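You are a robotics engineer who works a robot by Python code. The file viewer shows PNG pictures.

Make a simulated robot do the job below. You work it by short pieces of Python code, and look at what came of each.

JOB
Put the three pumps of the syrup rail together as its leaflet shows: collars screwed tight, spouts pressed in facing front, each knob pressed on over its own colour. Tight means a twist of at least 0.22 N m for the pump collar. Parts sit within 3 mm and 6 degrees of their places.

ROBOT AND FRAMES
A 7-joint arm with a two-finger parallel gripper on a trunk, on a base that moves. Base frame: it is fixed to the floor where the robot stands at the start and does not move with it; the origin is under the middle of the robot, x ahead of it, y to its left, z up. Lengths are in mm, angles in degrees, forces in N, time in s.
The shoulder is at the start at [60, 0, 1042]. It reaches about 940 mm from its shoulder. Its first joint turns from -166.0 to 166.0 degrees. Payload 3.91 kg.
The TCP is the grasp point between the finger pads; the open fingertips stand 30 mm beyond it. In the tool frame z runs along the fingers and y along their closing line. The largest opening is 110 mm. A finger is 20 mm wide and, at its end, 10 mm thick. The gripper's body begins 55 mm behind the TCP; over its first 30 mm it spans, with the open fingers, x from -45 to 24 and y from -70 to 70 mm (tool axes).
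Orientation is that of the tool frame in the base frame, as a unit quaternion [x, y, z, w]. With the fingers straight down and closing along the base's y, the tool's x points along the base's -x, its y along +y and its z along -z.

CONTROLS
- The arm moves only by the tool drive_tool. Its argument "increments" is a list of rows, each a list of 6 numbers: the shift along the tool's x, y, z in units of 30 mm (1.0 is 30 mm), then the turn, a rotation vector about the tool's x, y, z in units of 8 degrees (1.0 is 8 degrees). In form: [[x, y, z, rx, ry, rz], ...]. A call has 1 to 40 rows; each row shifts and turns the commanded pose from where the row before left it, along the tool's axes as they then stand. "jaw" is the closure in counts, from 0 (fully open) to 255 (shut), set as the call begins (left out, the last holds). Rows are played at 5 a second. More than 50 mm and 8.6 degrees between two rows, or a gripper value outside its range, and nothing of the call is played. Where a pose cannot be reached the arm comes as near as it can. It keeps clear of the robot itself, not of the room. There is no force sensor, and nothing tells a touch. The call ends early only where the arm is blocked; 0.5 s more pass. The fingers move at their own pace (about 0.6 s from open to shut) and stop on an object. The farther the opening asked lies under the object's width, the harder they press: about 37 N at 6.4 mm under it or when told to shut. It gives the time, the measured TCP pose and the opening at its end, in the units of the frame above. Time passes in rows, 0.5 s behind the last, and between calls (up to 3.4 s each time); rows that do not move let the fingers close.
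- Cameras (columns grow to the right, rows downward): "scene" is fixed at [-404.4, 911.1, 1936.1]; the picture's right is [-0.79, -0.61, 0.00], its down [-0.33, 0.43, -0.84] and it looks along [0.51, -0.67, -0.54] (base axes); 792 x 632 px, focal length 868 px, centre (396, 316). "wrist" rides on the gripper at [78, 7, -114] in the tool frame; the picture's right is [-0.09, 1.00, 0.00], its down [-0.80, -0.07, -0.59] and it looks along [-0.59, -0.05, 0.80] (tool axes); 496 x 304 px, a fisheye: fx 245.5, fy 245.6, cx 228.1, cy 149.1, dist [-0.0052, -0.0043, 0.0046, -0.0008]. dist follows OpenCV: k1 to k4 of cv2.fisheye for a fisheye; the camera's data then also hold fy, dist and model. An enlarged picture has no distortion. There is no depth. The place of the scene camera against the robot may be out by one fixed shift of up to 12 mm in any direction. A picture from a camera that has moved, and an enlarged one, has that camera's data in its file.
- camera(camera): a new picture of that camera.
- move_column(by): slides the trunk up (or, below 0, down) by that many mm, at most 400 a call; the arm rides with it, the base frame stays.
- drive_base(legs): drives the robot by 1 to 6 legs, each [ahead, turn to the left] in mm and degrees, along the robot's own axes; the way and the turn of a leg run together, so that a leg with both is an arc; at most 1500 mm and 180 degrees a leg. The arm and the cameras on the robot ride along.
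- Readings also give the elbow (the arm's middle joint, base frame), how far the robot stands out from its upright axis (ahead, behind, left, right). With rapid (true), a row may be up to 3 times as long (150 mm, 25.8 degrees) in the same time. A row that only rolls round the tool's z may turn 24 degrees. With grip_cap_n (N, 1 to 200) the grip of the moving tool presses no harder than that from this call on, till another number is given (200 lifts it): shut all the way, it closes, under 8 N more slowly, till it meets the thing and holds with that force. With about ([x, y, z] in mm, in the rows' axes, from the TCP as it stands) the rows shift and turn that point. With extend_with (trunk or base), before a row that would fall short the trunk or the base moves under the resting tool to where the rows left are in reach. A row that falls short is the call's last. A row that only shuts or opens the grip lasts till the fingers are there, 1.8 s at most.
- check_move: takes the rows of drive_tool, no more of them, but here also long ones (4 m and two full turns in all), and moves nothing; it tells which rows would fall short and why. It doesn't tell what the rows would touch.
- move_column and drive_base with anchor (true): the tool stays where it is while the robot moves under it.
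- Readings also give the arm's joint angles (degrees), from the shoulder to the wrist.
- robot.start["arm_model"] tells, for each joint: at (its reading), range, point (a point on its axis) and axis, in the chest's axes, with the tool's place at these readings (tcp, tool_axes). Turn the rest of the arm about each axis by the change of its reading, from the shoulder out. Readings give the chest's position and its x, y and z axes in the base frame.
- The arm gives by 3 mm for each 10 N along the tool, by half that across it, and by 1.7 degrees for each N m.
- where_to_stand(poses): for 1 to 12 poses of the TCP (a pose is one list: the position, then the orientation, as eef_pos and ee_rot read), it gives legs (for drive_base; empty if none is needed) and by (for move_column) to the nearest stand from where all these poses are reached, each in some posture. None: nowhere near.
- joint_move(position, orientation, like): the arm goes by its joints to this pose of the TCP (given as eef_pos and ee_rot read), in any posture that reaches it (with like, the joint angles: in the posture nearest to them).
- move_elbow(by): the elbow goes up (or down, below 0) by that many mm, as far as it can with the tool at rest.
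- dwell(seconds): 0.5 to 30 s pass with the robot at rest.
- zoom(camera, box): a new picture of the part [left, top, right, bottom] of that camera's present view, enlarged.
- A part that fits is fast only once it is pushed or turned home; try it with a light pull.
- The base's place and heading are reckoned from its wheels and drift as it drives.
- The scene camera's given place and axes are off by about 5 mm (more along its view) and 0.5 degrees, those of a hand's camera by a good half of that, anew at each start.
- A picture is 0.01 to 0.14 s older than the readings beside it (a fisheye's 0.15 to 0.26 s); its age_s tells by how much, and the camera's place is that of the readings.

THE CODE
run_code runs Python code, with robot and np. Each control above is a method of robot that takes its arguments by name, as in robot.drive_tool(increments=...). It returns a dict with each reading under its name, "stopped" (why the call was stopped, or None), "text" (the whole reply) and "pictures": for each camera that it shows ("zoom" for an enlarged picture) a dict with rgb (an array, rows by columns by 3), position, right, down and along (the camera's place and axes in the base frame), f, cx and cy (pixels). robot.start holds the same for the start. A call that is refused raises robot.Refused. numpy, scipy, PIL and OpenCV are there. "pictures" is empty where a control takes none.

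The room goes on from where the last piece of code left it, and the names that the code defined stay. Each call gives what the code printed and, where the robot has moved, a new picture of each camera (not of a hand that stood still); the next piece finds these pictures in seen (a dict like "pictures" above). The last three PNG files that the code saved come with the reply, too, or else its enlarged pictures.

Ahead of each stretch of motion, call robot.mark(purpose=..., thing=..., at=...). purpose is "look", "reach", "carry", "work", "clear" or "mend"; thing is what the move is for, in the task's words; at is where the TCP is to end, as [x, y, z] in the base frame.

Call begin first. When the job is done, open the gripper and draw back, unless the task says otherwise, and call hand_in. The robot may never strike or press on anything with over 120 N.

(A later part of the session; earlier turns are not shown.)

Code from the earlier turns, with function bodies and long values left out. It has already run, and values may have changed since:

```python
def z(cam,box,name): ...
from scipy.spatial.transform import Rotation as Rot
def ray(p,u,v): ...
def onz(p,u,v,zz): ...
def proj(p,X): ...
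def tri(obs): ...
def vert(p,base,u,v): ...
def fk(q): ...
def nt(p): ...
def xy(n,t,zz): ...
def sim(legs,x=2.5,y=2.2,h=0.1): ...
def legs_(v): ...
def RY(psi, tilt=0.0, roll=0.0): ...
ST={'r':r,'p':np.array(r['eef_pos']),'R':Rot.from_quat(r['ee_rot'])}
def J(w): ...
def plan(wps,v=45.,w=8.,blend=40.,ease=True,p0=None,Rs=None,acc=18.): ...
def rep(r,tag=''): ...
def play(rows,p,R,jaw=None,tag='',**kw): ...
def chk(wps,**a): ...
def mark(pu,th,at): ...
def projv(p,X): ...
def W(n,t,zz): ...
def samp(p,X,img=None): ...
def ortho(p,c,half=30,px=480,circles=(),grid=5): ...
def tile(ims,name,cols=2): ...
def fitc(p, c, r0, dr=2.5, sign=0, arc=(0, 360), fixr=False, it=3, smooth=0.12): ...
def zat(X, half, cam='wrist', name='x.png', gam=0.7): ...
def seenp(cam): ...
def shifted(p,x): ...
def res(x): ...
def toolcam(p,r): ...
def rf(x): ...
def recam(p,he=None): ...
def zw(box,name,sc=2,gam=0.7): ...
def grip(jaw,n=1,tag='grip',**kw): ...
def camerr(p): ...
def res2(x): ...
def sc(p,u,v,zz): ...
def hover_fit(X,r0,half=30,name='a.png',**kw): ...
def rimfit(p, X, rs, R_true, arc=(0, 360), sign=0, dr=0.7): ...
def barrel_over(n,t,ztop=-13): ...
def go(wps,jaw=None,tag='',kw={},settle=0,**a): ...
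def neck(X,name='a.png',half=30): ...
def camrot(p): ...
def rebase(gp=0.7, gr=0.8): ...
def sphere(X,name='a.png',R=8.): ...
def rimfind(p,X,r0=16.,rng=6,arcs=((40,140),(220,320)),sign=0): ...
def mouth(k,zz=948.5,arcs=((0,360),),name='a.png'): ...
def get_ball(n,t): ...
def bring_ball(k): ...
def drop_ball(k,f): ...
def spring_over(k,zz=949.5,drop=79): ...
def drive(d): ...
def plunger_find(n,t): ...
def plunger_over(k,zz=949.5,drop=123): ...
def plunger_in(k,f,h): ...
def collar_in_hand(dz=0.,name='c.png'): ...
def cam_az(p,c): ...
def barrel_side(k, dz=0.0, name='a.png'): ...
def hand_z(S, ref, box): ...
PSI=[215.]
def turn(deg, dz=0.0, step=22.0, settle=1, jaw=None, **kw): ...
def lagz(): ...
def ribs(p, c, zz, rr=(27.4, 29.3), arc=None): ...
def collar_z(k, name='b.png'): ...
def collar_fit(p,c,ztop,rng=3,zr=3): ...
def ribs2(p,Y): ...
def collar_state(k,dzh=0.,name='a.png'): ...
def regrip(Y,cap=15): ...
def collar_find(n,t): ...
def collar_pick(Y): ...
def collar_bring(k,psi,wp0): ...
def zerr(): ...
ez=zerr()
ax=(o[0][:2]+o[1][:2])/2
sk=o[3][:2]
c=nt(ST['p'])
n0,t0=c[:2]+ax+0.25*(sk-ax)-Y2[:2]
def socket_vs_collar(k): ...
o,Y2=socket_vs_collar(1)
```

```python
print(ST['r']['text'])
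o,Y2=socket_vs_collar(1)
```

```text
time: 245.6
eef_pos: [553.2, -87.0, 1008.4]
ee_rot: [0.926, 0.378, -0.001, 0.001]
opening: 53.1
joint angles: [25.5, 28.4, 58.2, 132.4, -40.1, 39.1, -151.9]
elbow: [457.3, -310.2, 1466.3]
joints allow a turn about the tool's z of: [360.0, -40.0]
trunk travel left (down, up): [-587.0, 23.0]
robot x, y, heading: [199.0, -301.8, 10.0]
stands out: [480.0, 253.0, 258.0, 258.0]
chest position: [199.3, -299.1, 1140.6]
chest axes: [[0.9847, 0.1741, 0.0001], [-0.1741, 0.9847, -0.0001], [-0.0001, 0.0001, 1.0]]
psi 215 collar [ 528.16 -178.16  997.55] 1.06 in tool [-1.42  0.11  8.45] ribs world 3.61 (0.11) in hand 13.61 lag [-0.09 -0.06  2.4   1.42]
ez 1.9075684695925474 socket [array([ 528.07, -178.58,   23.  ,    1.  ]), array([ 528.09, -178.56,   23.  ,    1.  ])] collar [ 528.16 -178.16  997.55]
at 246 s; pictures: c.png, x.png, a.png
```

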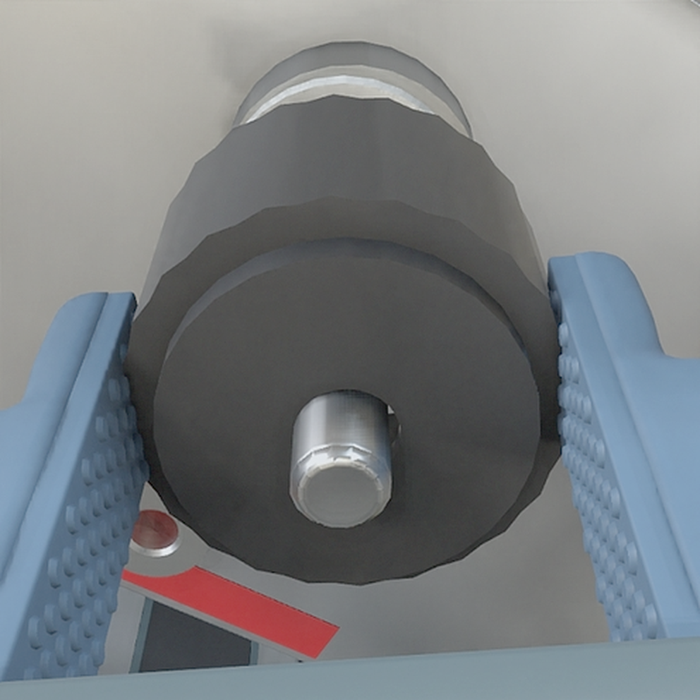

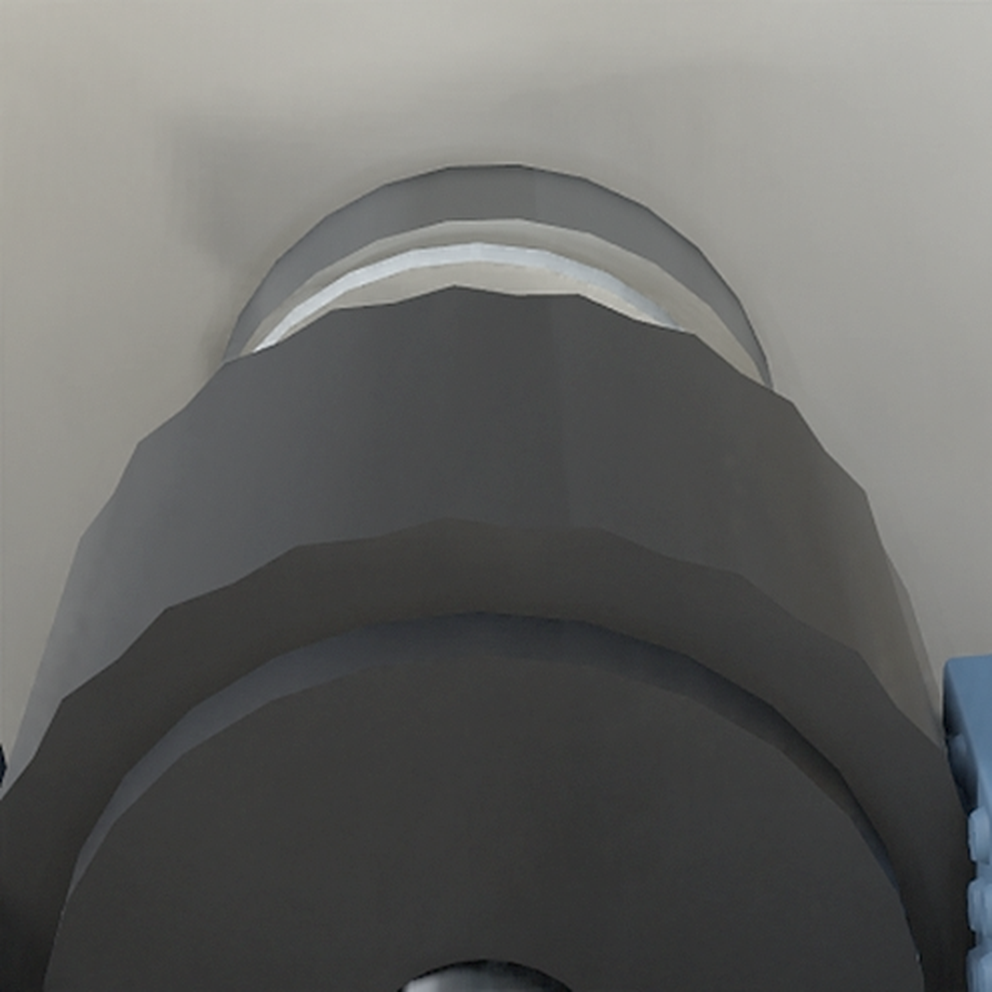

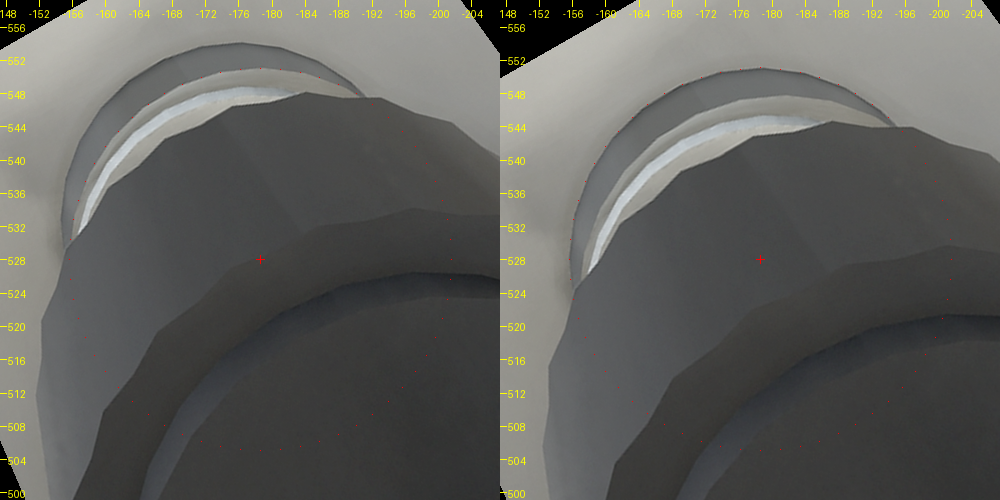

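```python
mark('carry','pump collar',xy(529.15,-177.65,967.5))
r=go([(xy(529.15,-177.65,985),None,12),(xy(529.15,-177.65,967.5),None,5)],blend=3,settle=2)
print(np.array(lagz()));collar_z(1);p,Y,ph=collar_state(1,-8.3)
```

```text
t 247.3 cmd [ 529.15 -177.65  967.5 ] err [ 3.02 -1.85  5.6 ] rot [-0.22 -0.05 -0.09] open 53.1 q [19.6, 32.2, 51.3, 133.2, -47.1, 34.9, -146.0] ch 1140.7  
[-0.09 -0.05  5.6   5.48]
collar bottom z [920.35 920.5  920.65]
psi 215 collar [ 528.15 -178.55  959.2 ] 1.04 in tool [-1.34  0.16  8.3 ] ribs world 3.58 (0.11) in hand 13.58 lag [-0.09 -0.05  5.6   5.48]
at 247 s; pictures: scene, wrist, b.png, x.png, a.png
```

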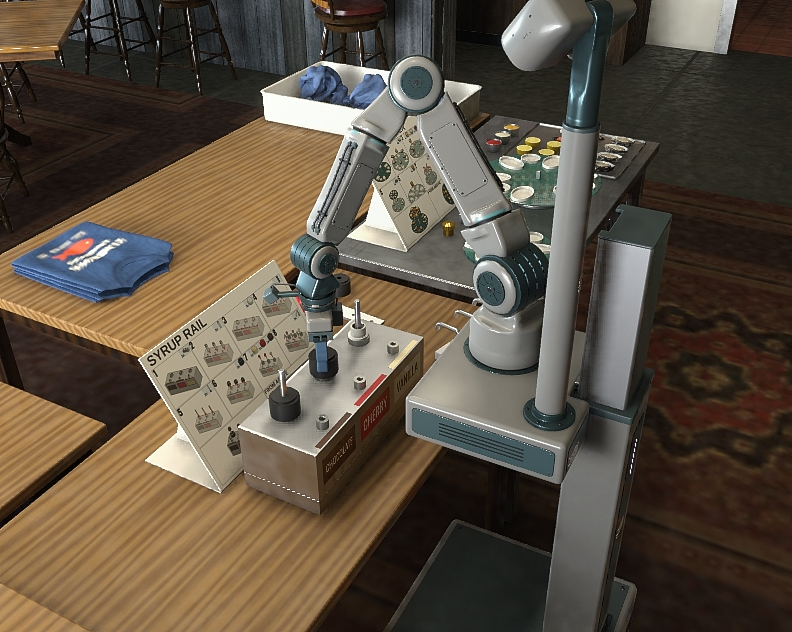

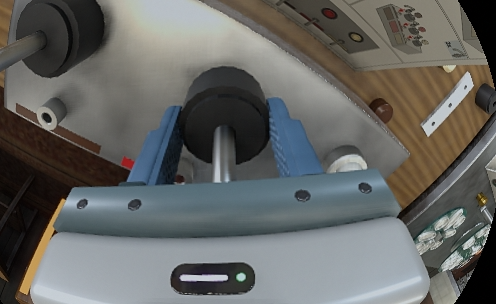

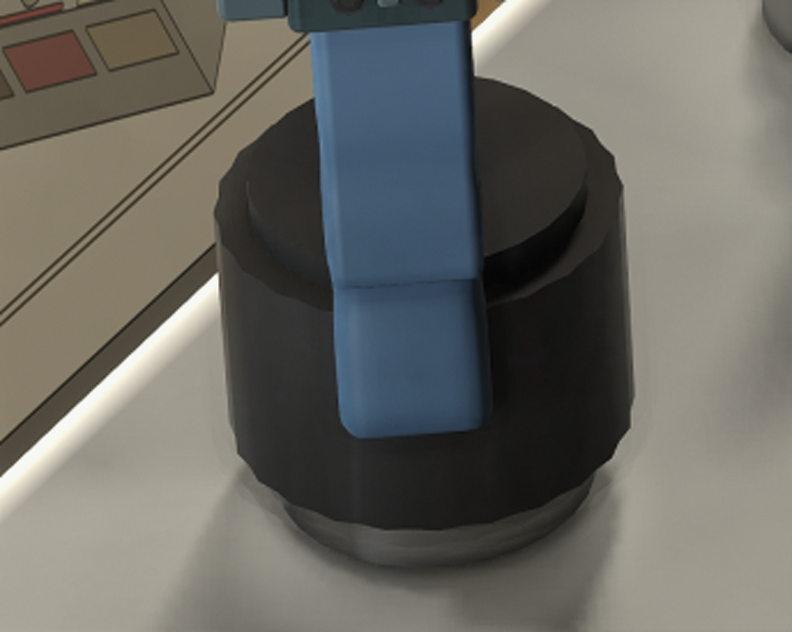

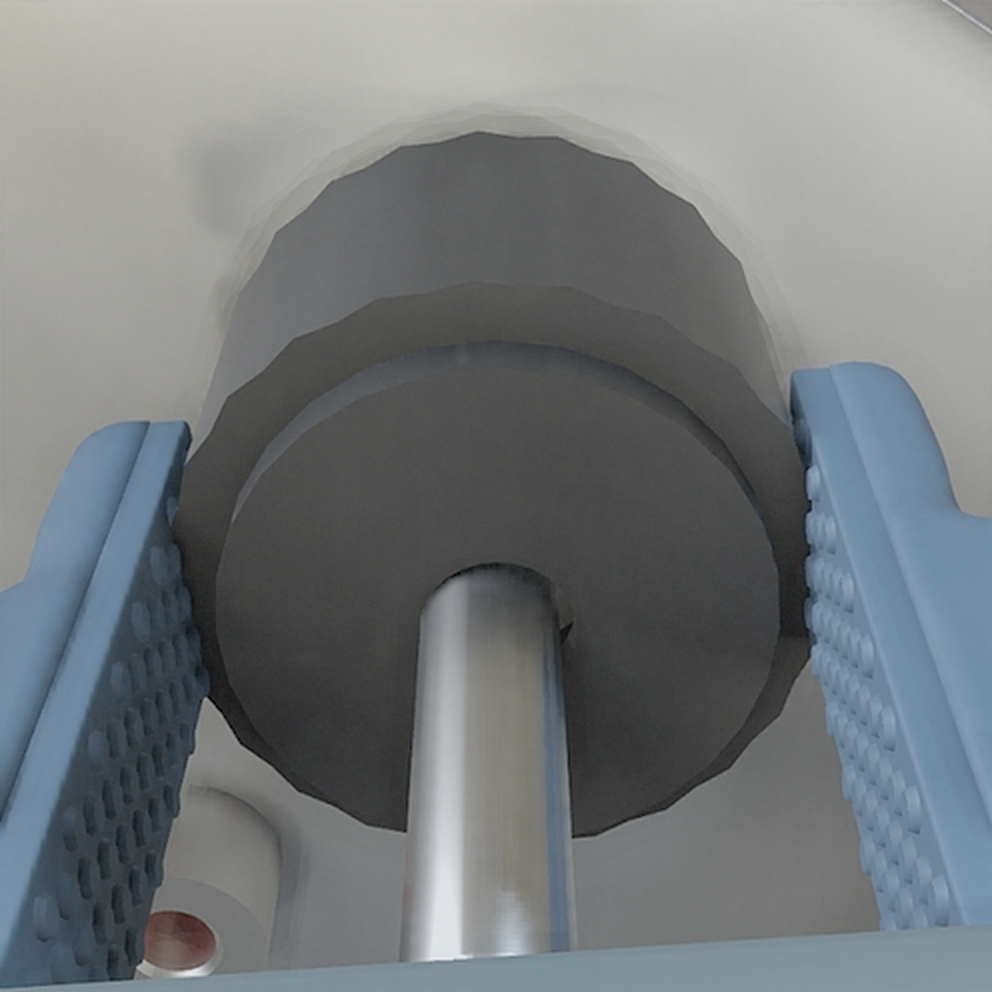

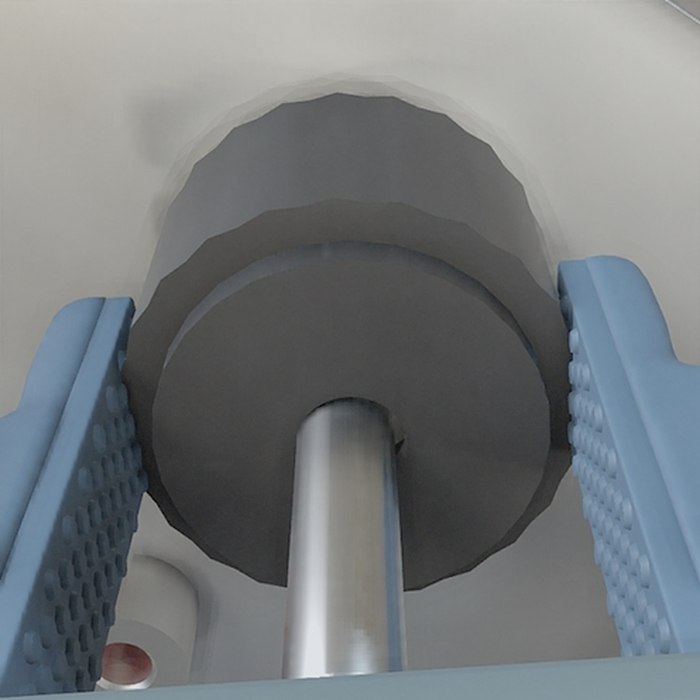

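```python
def turn_rows(deg,dz,e=(0,0),step=23.5):
    k=int(np.ceil(abs(deg)/step));w=np.ones(k)
    if k>=4: k+=1;w=np.ones(k);w[0]=w[-1]=.5
    w=w/w.sum();return [[0,0,float(dz*x/30),0,0,float(deg*x/8)] for x in w]
def turn_about(deg,dz,e,settle=2,**kw):
    rows=turn_rows(deg,dz)+[[0.]*6]*settle;e3=np.array([e[0],e[1],0.]);R2=ST['R']*Rot.from_euler('z',deg,degrees=True)
    p2=ST['p']+ST['R'].apply(e3)-R2.apply(e3)-[0,0,dz];PSI[0]-=deg
    return play(rows,p2,R2,None,'turn',about=[float(v) for v in e3],**kw)
for d in (360,372,380):
    print(d,robot.check_move(increments=turn_rows(d,3))['text'])
```

```text
360 every row is in reach
372 every row is in reach
380 every row is in reach
at 247 s; pictures: scene, wrist
```

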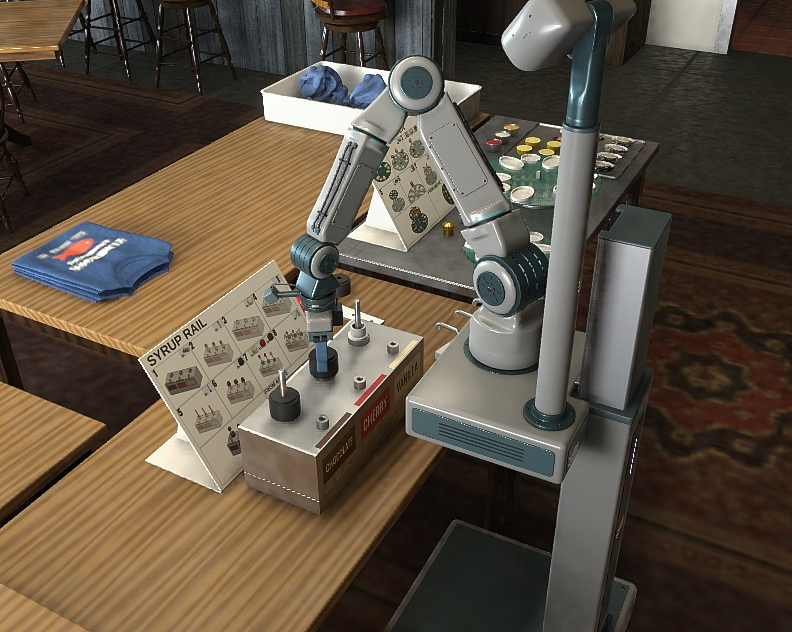

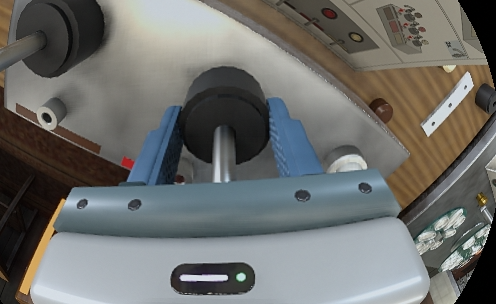

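```python
mark('work','pump collar',xy(528.15,-178.55,964))
r=turn_about(380,2.2,(-1.34,.16));print(np.array(lagz()));collar_z(1);p,Y,ph=collar_state(1,-8.3)
```

```text
turn t 251.4 cmd [ 529.4  -178.05  965.3 ] err [ 4.03 -1.25  4.3 ] rot [ 0.01 -0.11  0.46] open 52.6 q [-62.4, 29.6, -44.3, 133.4, 41.5, 31.1, 150.1] ch 1140.6  
[0.46 0.44 4.3  4.82]
collar bottom z [915.27 916.95 917.35]
psi -165 collar [ 528.2  -178.55  956.85] 1.06 in tool [-1.29  0.17  8.45] ribs world 14.28 (0.11) in hand 14.28 lag [0.46 0.44 4.3  4.82]
at 251 s; pictures: scene, wrist, b.png, x.png, a.png
```

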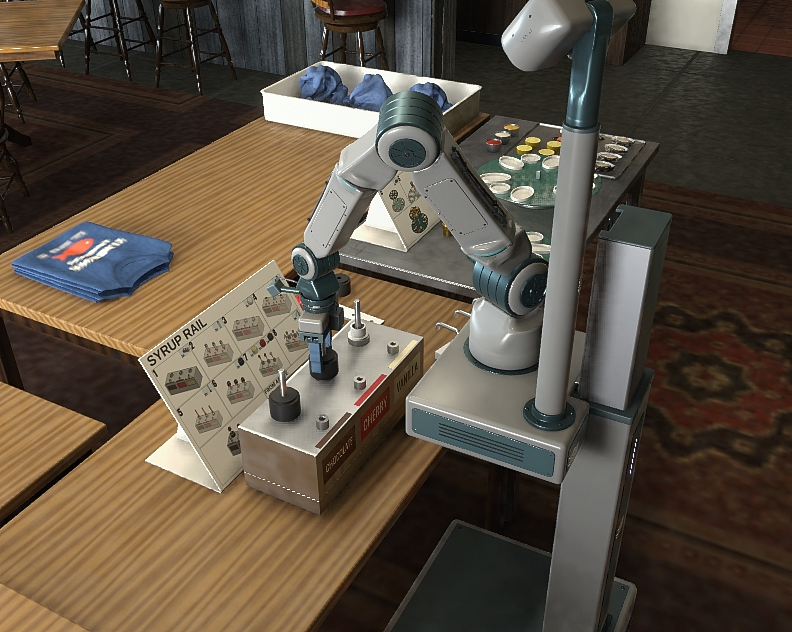

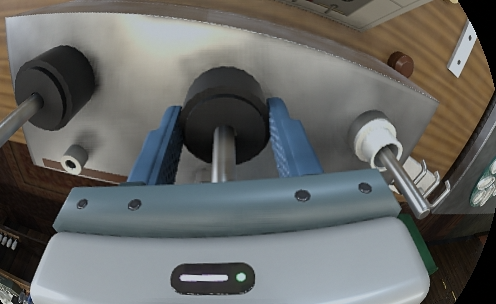

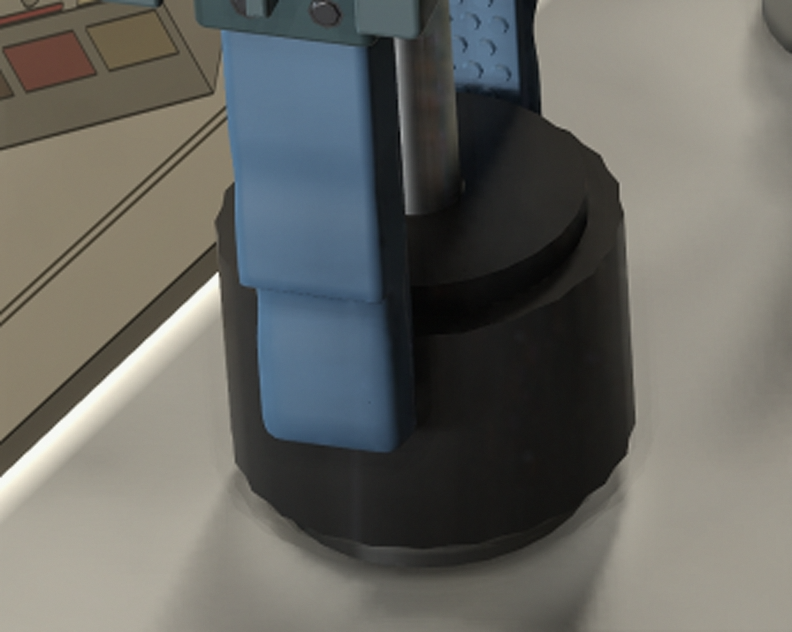

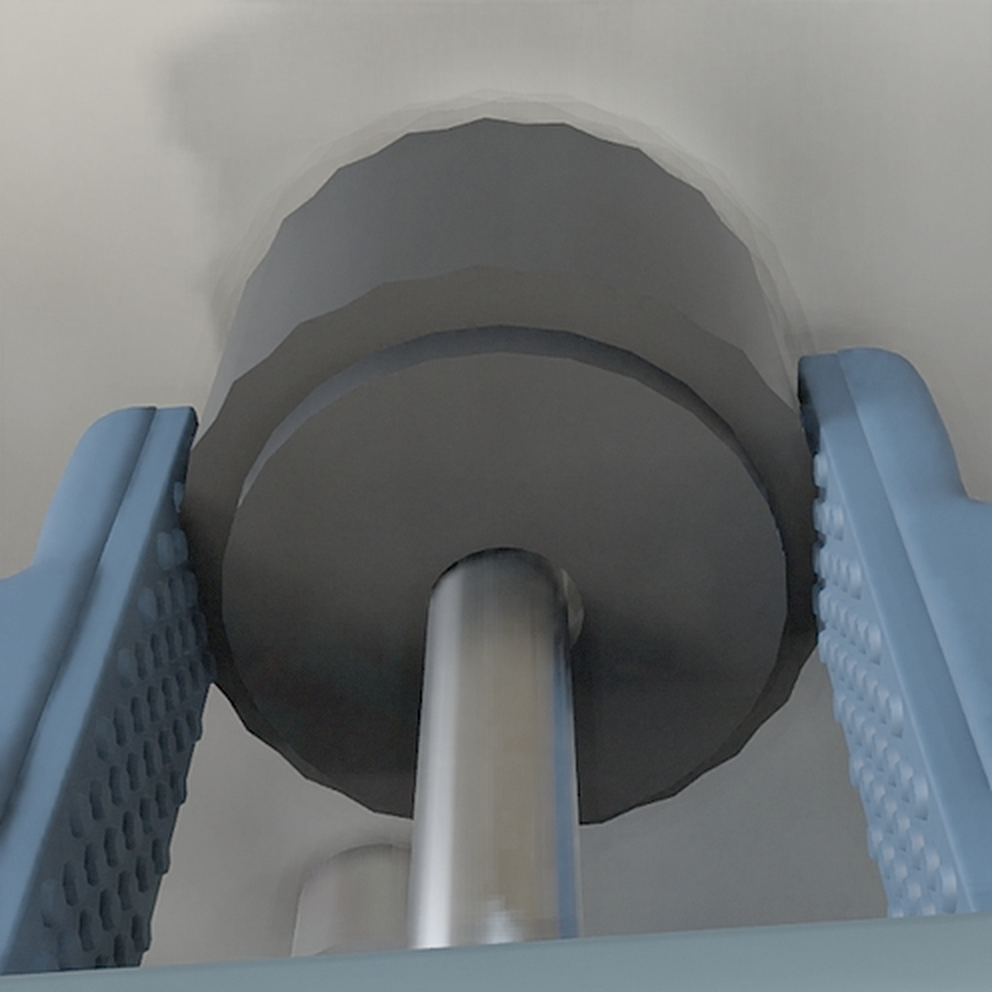

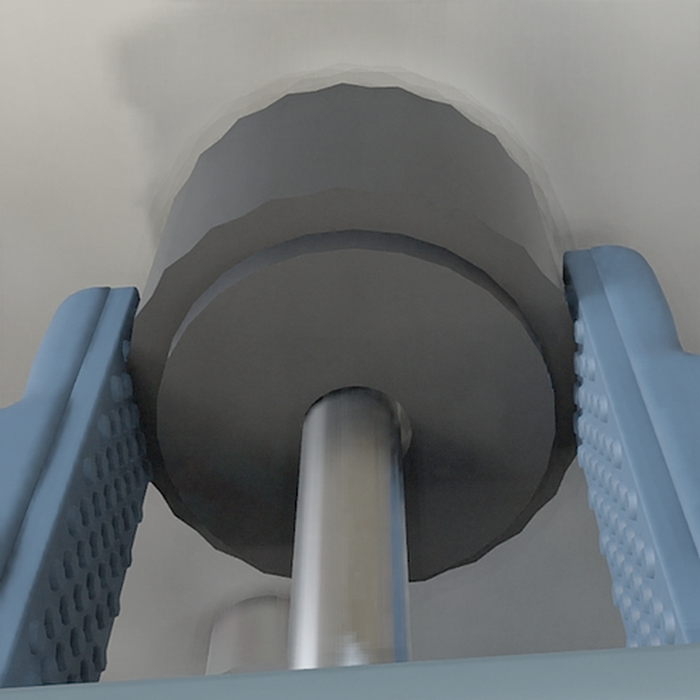

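```python
grip(J(70),grip_cap_n=200)
print(robot.check_move(increments=turn_rows(-372,0))['text'])
turn(-372,0,step=23.5,settle=2);p,Y,ph=collar_state(1,-6.3)
```

```text
grip t 252.3 cmd [ 529.4  -178.05  965.3 ] err [ 4.37 -3.44  1.7 ] rot [-0.24  0.22  0.32] open 69.7 q [-62.3, 30.0, -44.1, 133.2, 41.5, 31.4, 150.2] ch 1140.6  
every row is in reach
turn t 256.3 cmd [ 529.4  -178.05  965.3 ] err [ 4.14 -2.99  1.5 ] rot [-0.13  0.1   0.12] open 69.7 q [18.9, 32.7, 50.2, 133.4, -47.8, 34.1, -137.8] ch 1140.6  
psi 207 collar [ 529.   -178.55  959.  ] 1.07 in tool [-0.58  0.26  6.3 ] ribs world 14.09 (0.11) in hand 2.09 lag [0.12 0.25 1.5  2.58]
at 256 s; pictures: scene, wrist, x.png, a.png
```

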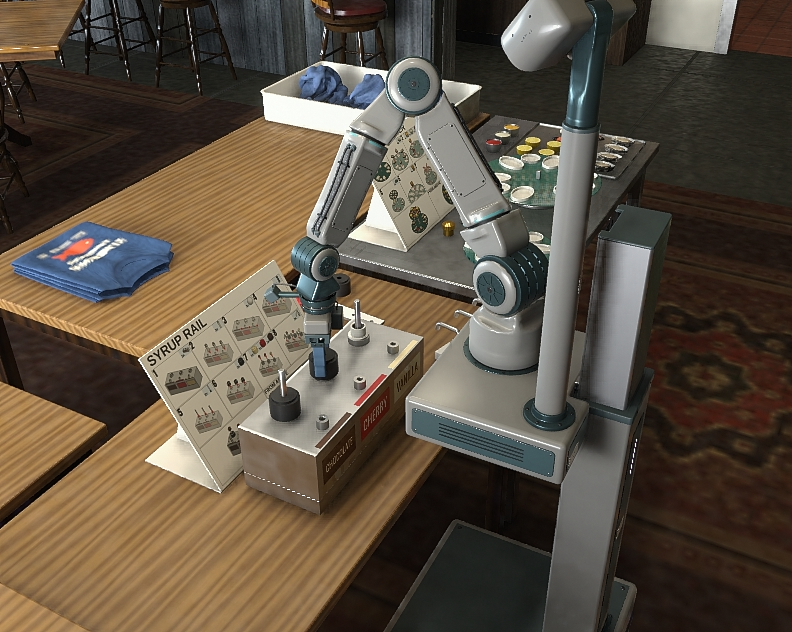

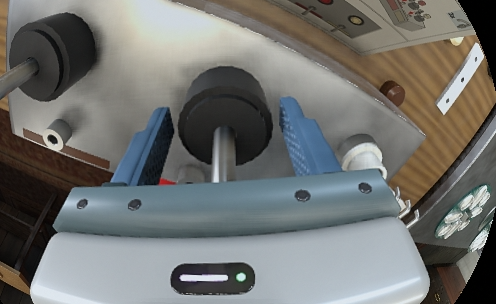

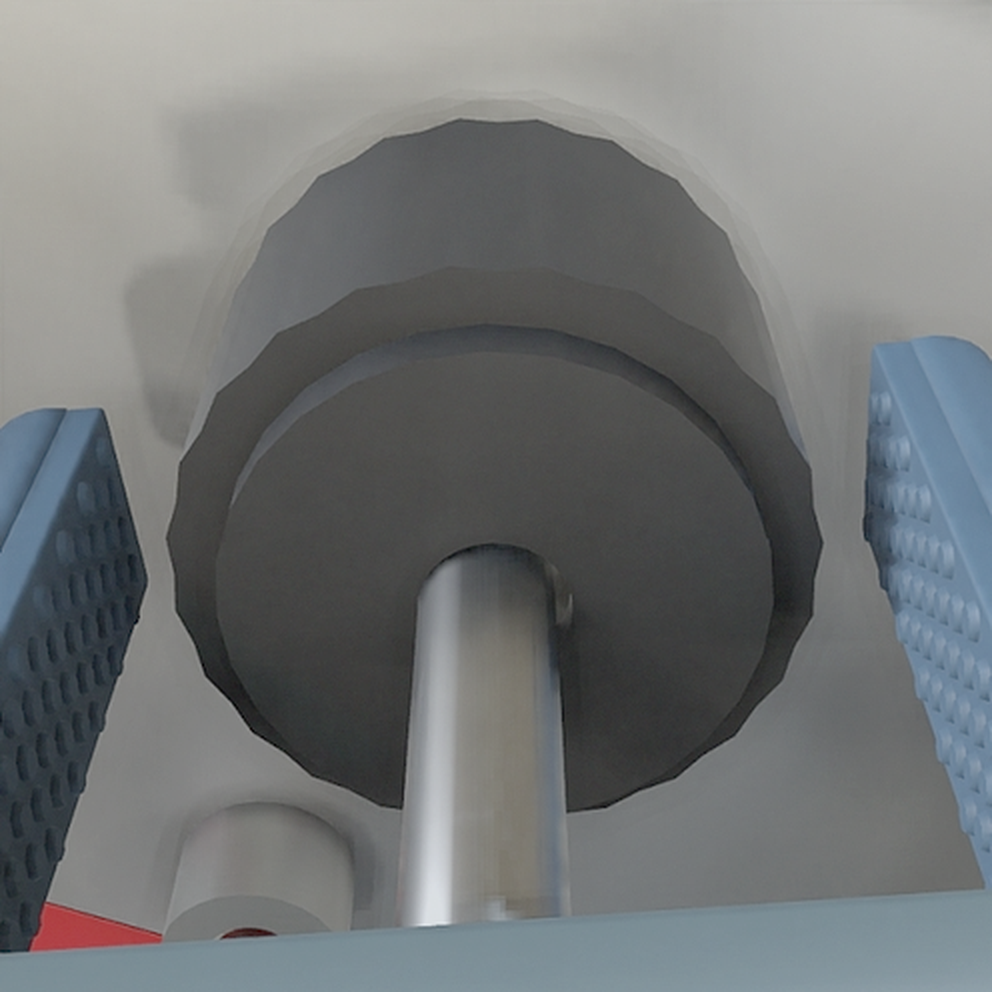

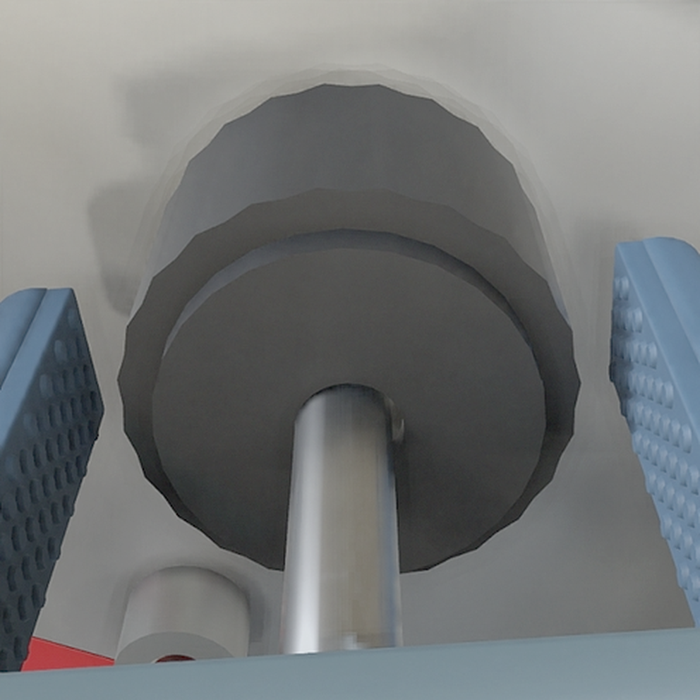

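```python
def regrip(Y,cap=15,up=0.):
    c=nt(ST['p']);r=go([(xy(c[0]+.85*(Y[0]-c[0]),c[1]+.85*(Y[1]-c[1]),c[2]+up),None)],jaw=255,kw=dict(grip_cap_n=cap),settle=3)
    if r['opening']>59: r=grip(255)
    assert 54<r['opening']<59
regrip(Y,14,up=2)
r=turn(372,3.1,step=23.5,settle=2);print(np.array(lagz()));collar_z(1);p,Y,ph=collar_state(1,-8.3)
```

```text
t 258.3 cmd [ 529.06 -178.47  967.3 ] err [1.98 0.08 3.4 ] rot [-0.15  0.21  0.12] open 56.9 q [19.3, 32.4, 50.6, 133.4, -47.3, 34.3, -138.1] ch 1140.6  
turn t 262.8 cmd [ 529.06 -178.47  964.2 ] err [ 2.18 -0.56  2.8 ] rot [-0.01  0.11  0.32] open 56.5 q [-61.1, 29.6, -42.8, 133.5, 41.4, 30.6, 150.2] ch 1140.6  
[0.32 0.28 2.8  1.64]
collar bottom z [913.95 914.12 914.3 ]
psi -165 collar [ 529.46 -178.47  956.2 ] 1.06 in tool [0.39 0.1  8.  ] ribs world 3.26 (0.11) in hand 3.26 lag [0.32 0.28 2.8  1.64]
at 263 s; pictures: scene, wrist, b.png, x.png, a.png
```

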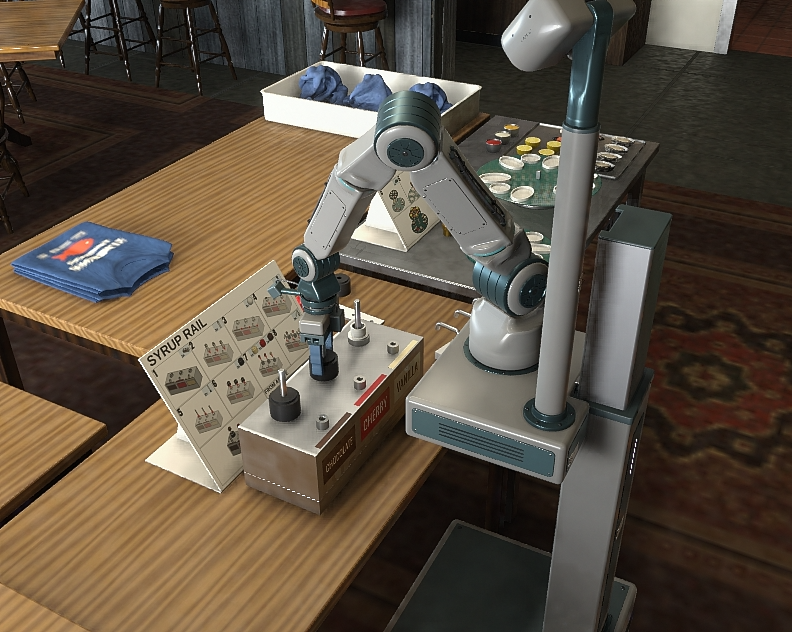

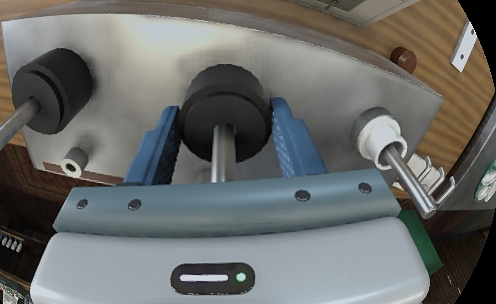

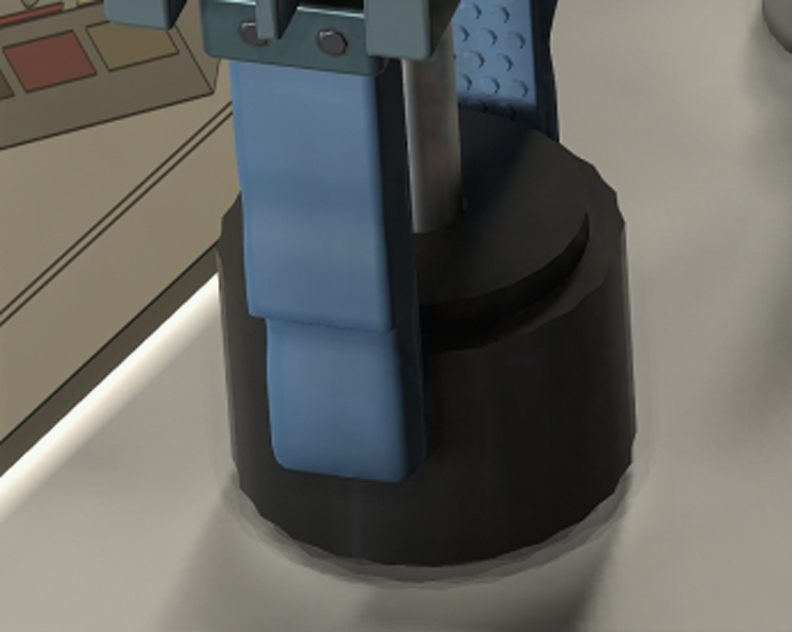

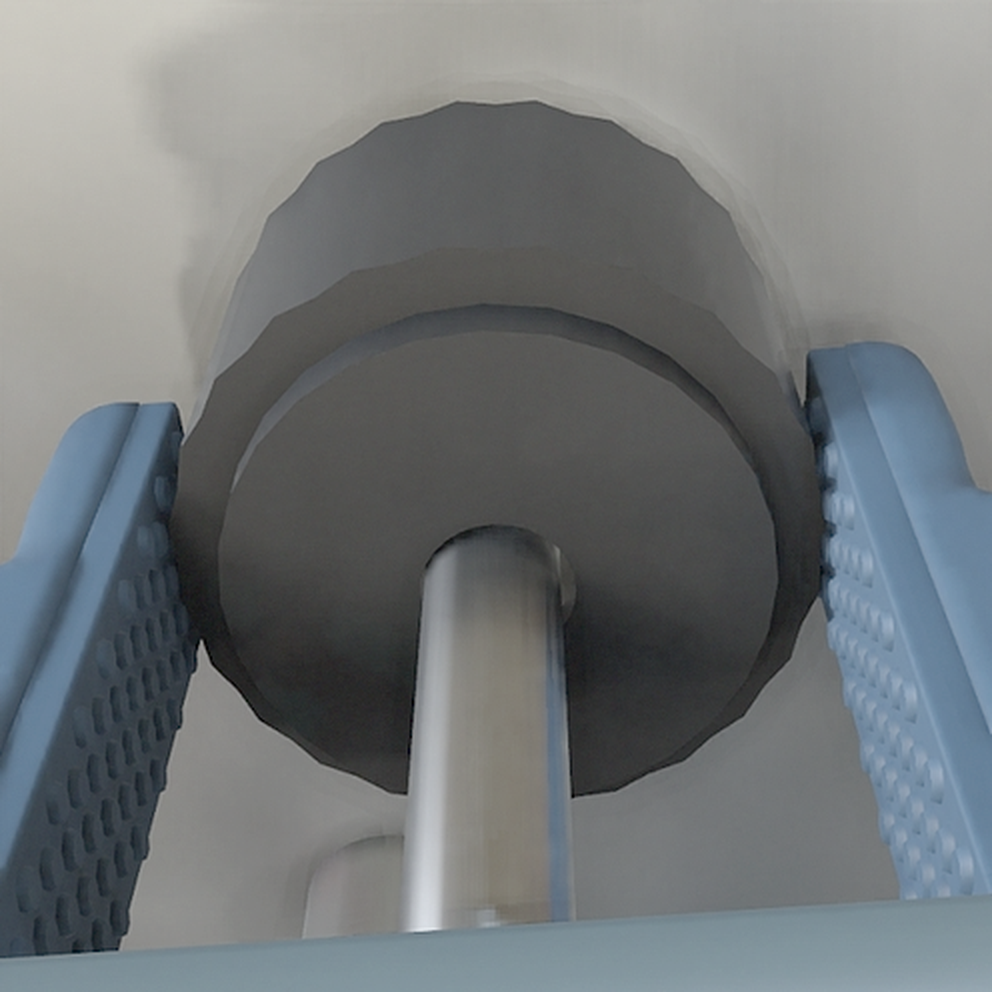

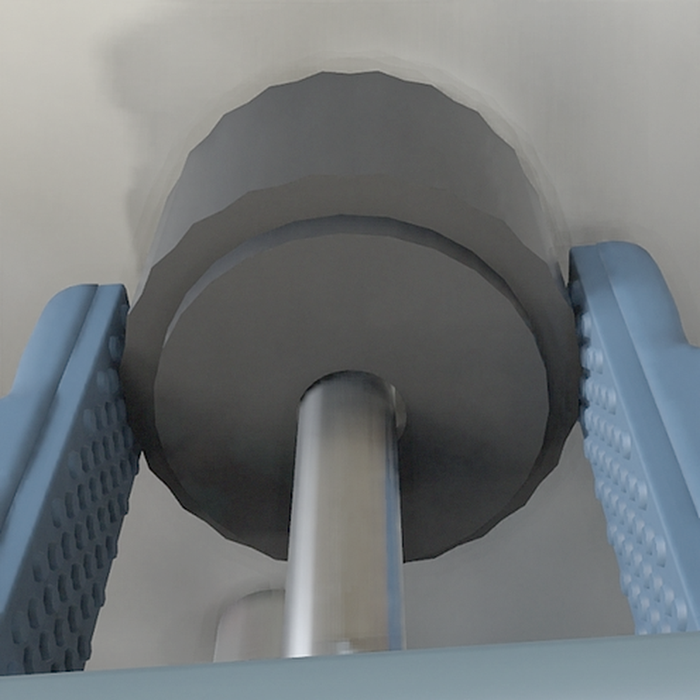

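```python
grip(J(70),grip_cap_n=200)
turn(-376,0,step=23.5,settle=2);p,Y,ph=collar_state(1,-8.3)
regrip(Y,16,up=0)
r=turn(330,2.75,step=23.5,settle=2);print(np.array(lagz()));collar_z(1);p,Y,ph=collar_state(1,-8.3)
```

```text
grip t 263.5 cmd [ 529.06 -178.47  964.2 ] err [ 2.71 -0.45  2.8 ] rot [-0.22 -0.13  0.21] open 69.5 q [-61.4, 29.7, -43.0, 133.5, 41.3, 30.5, 150.6] ch 1140.6  
turn t 267.4 cmd [ 529.06 -178.47  964.2 ] err [3.05 1.02 2.  ] rot [-0.45 -0.09  0.46] open 69.5 q [19.1, 33.4, 50.7, 133.4, -49.6, 34.6, -140.2] ch 1140.8  
psi 211 collar [ 528.96 -178.67  956.35] 1.06 in tool [-0.19  0.12  7.85] ribs world 3.91 (0.11) in hand 2.91 lag [0.46 0.36 2.   2.79]
 t 269.2 cmd [ 528.97 -178.64  964.2 ] err [ 1.75 -0.41  1.1 ] rot [-0.34 -0.06  0.36] open 57.1 q [19.2, 33.3, 50.7, 133.5, -49.6, 34.4, -140.3] ch 1140.8  
turn t 272.9 cmd [ 528.97 -178.64  961.45] err [ 0.59 -0.11  1.45] rot [0.21 0.1  0.38] open 57.1 q [-51.9, 26.9, -31.7, 133.7, 32.3, 26.6, 112.9] ch 1140.9  
[0.38 0.33 1.45 2.33]
collar bottom z [911.2  911.45 911.6 ]
psi -119 collar [ 529.17 -178.54  954.2 ] 1.02 in tool [0.18 0.13 7.25] ribs world 2.86 (0.11) in hand 1.86 lag [0.38 0.33 1.45 2.33]
at 273 s; pictures: scene, wrist, b.png, x.png, a.png
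```

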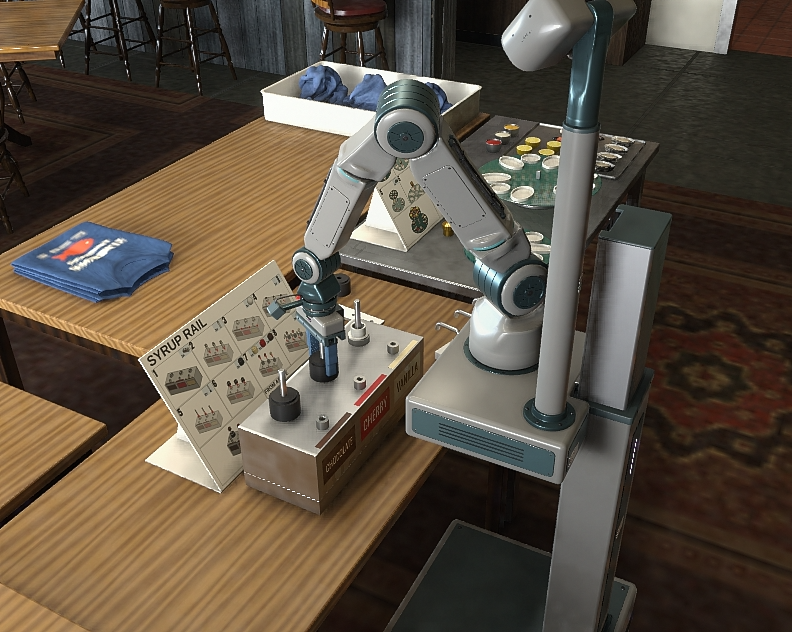

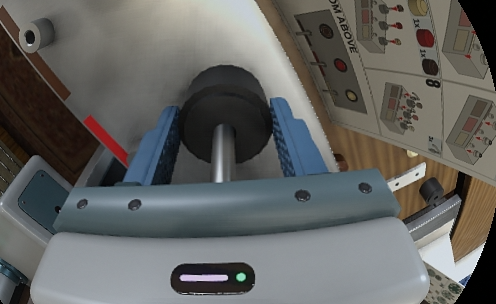

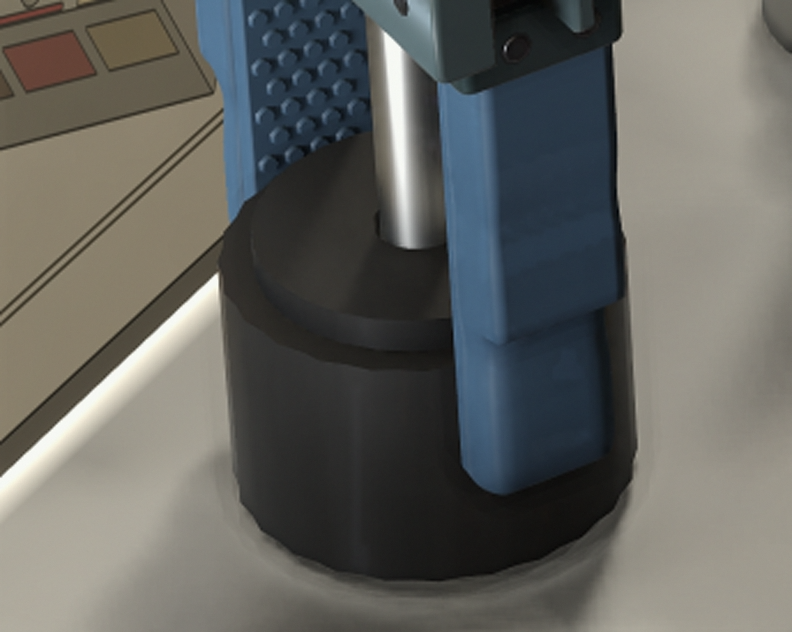

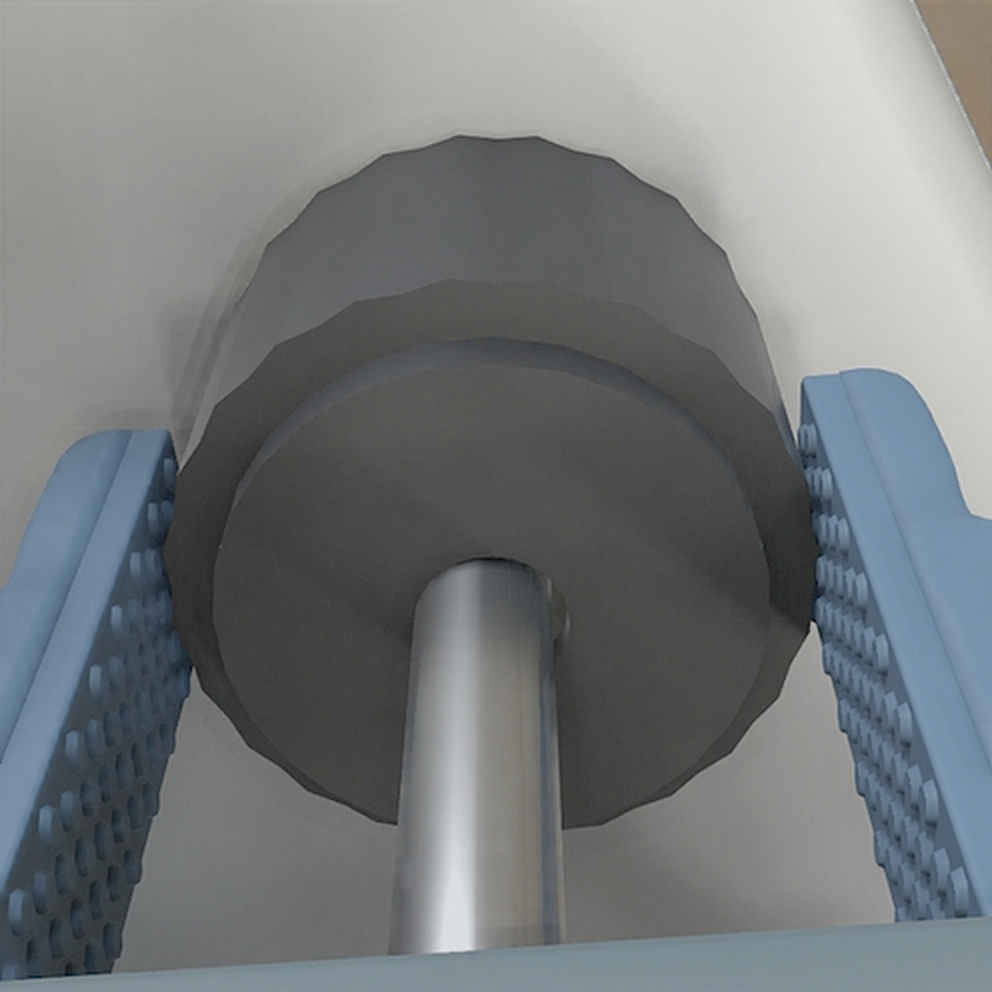

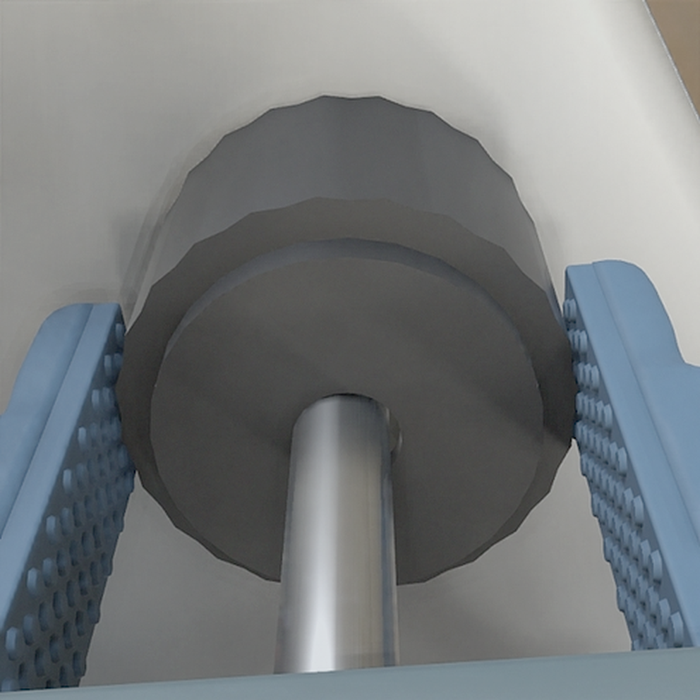

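```python
def tighten(base,first=14,stp=8,goal=1.0,maxn=5):
    out=[]
    for i in range(maxn):
        turn(first if i==0 else stp,0.08,settle=1);l=np.array(lagz());m=l[:2].mean()-base;print('   psi',PSI[0],'lag',l,'twist N m %.2f'%(m/1.7));out.append(m)
        if m>goal-.2: break
    return out
tighten(.35,maxn=4);p,Y,ph=collar_state(1,-7.3);collar_z(1)
```

```text
turn t 273.7 cmd [ 528.97 -178.64  961.37] err [ 0.87 -0.26  1.53] rot [ 0.04 -0.11  0.89] open 57.1 q [-54.8, 27.8, -35.1, 133.6, 35.6, 27.6, 123.2] ch 1140.9  
   psi -133 lag [0.89 0.88 1.53 0.13] twist N m 0.31
turn t 274.3 cmd [ 528.97 -178.64  961.29] err [ 0.83 -0.46  1.61] rot [0.   0.   1.04] open 57.0 q [-56.5, 28.4, -37.1, 133.6, 37.3, 28.3, 129.3] ch 1140.8  
   psi -141 lag [1.04 1.21 1.61 1.51] twist N m 0.46
turn t 274.8 cmd [ 528.97 -178.64  961.21] err [ 1.03 -0.49  1.69] rot [-0.11 -0.02  1.08] open 57.8 q [-58.2, 29.0, -39.1, 133.6, 39.2, 28.9, 135.6] ch 1140.8  
   psi -149 lag [1.08 1.13 1.69 0.93] twist N m 0.44
turn t 275.3 cmd [ 528.97 -178.64  961.13] err [ 2.92 -1.31  1.87] rot [-0.01  0.11  0.85] open 57.8 q [-59.9, 29.8, -41.2, 133.5, 41.1, 29.8, 142.2] ch 1140.8  
   psi -157 lag [0.85 0.82 1.87 2.23] twist N m 0.29
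psi -157 collar [ 529.47 -178.54  953.83] 1.07 in tool [0.5 0.1 7.3] ribs world 3.67 (0.11) in hand 10.67 lag [0.85 0.82 1.87 2.23]
collar bottom z [911.1  911.37 911.55]
at 275 s; pictures: scene, wrist, x.png, a.png, b.png
```

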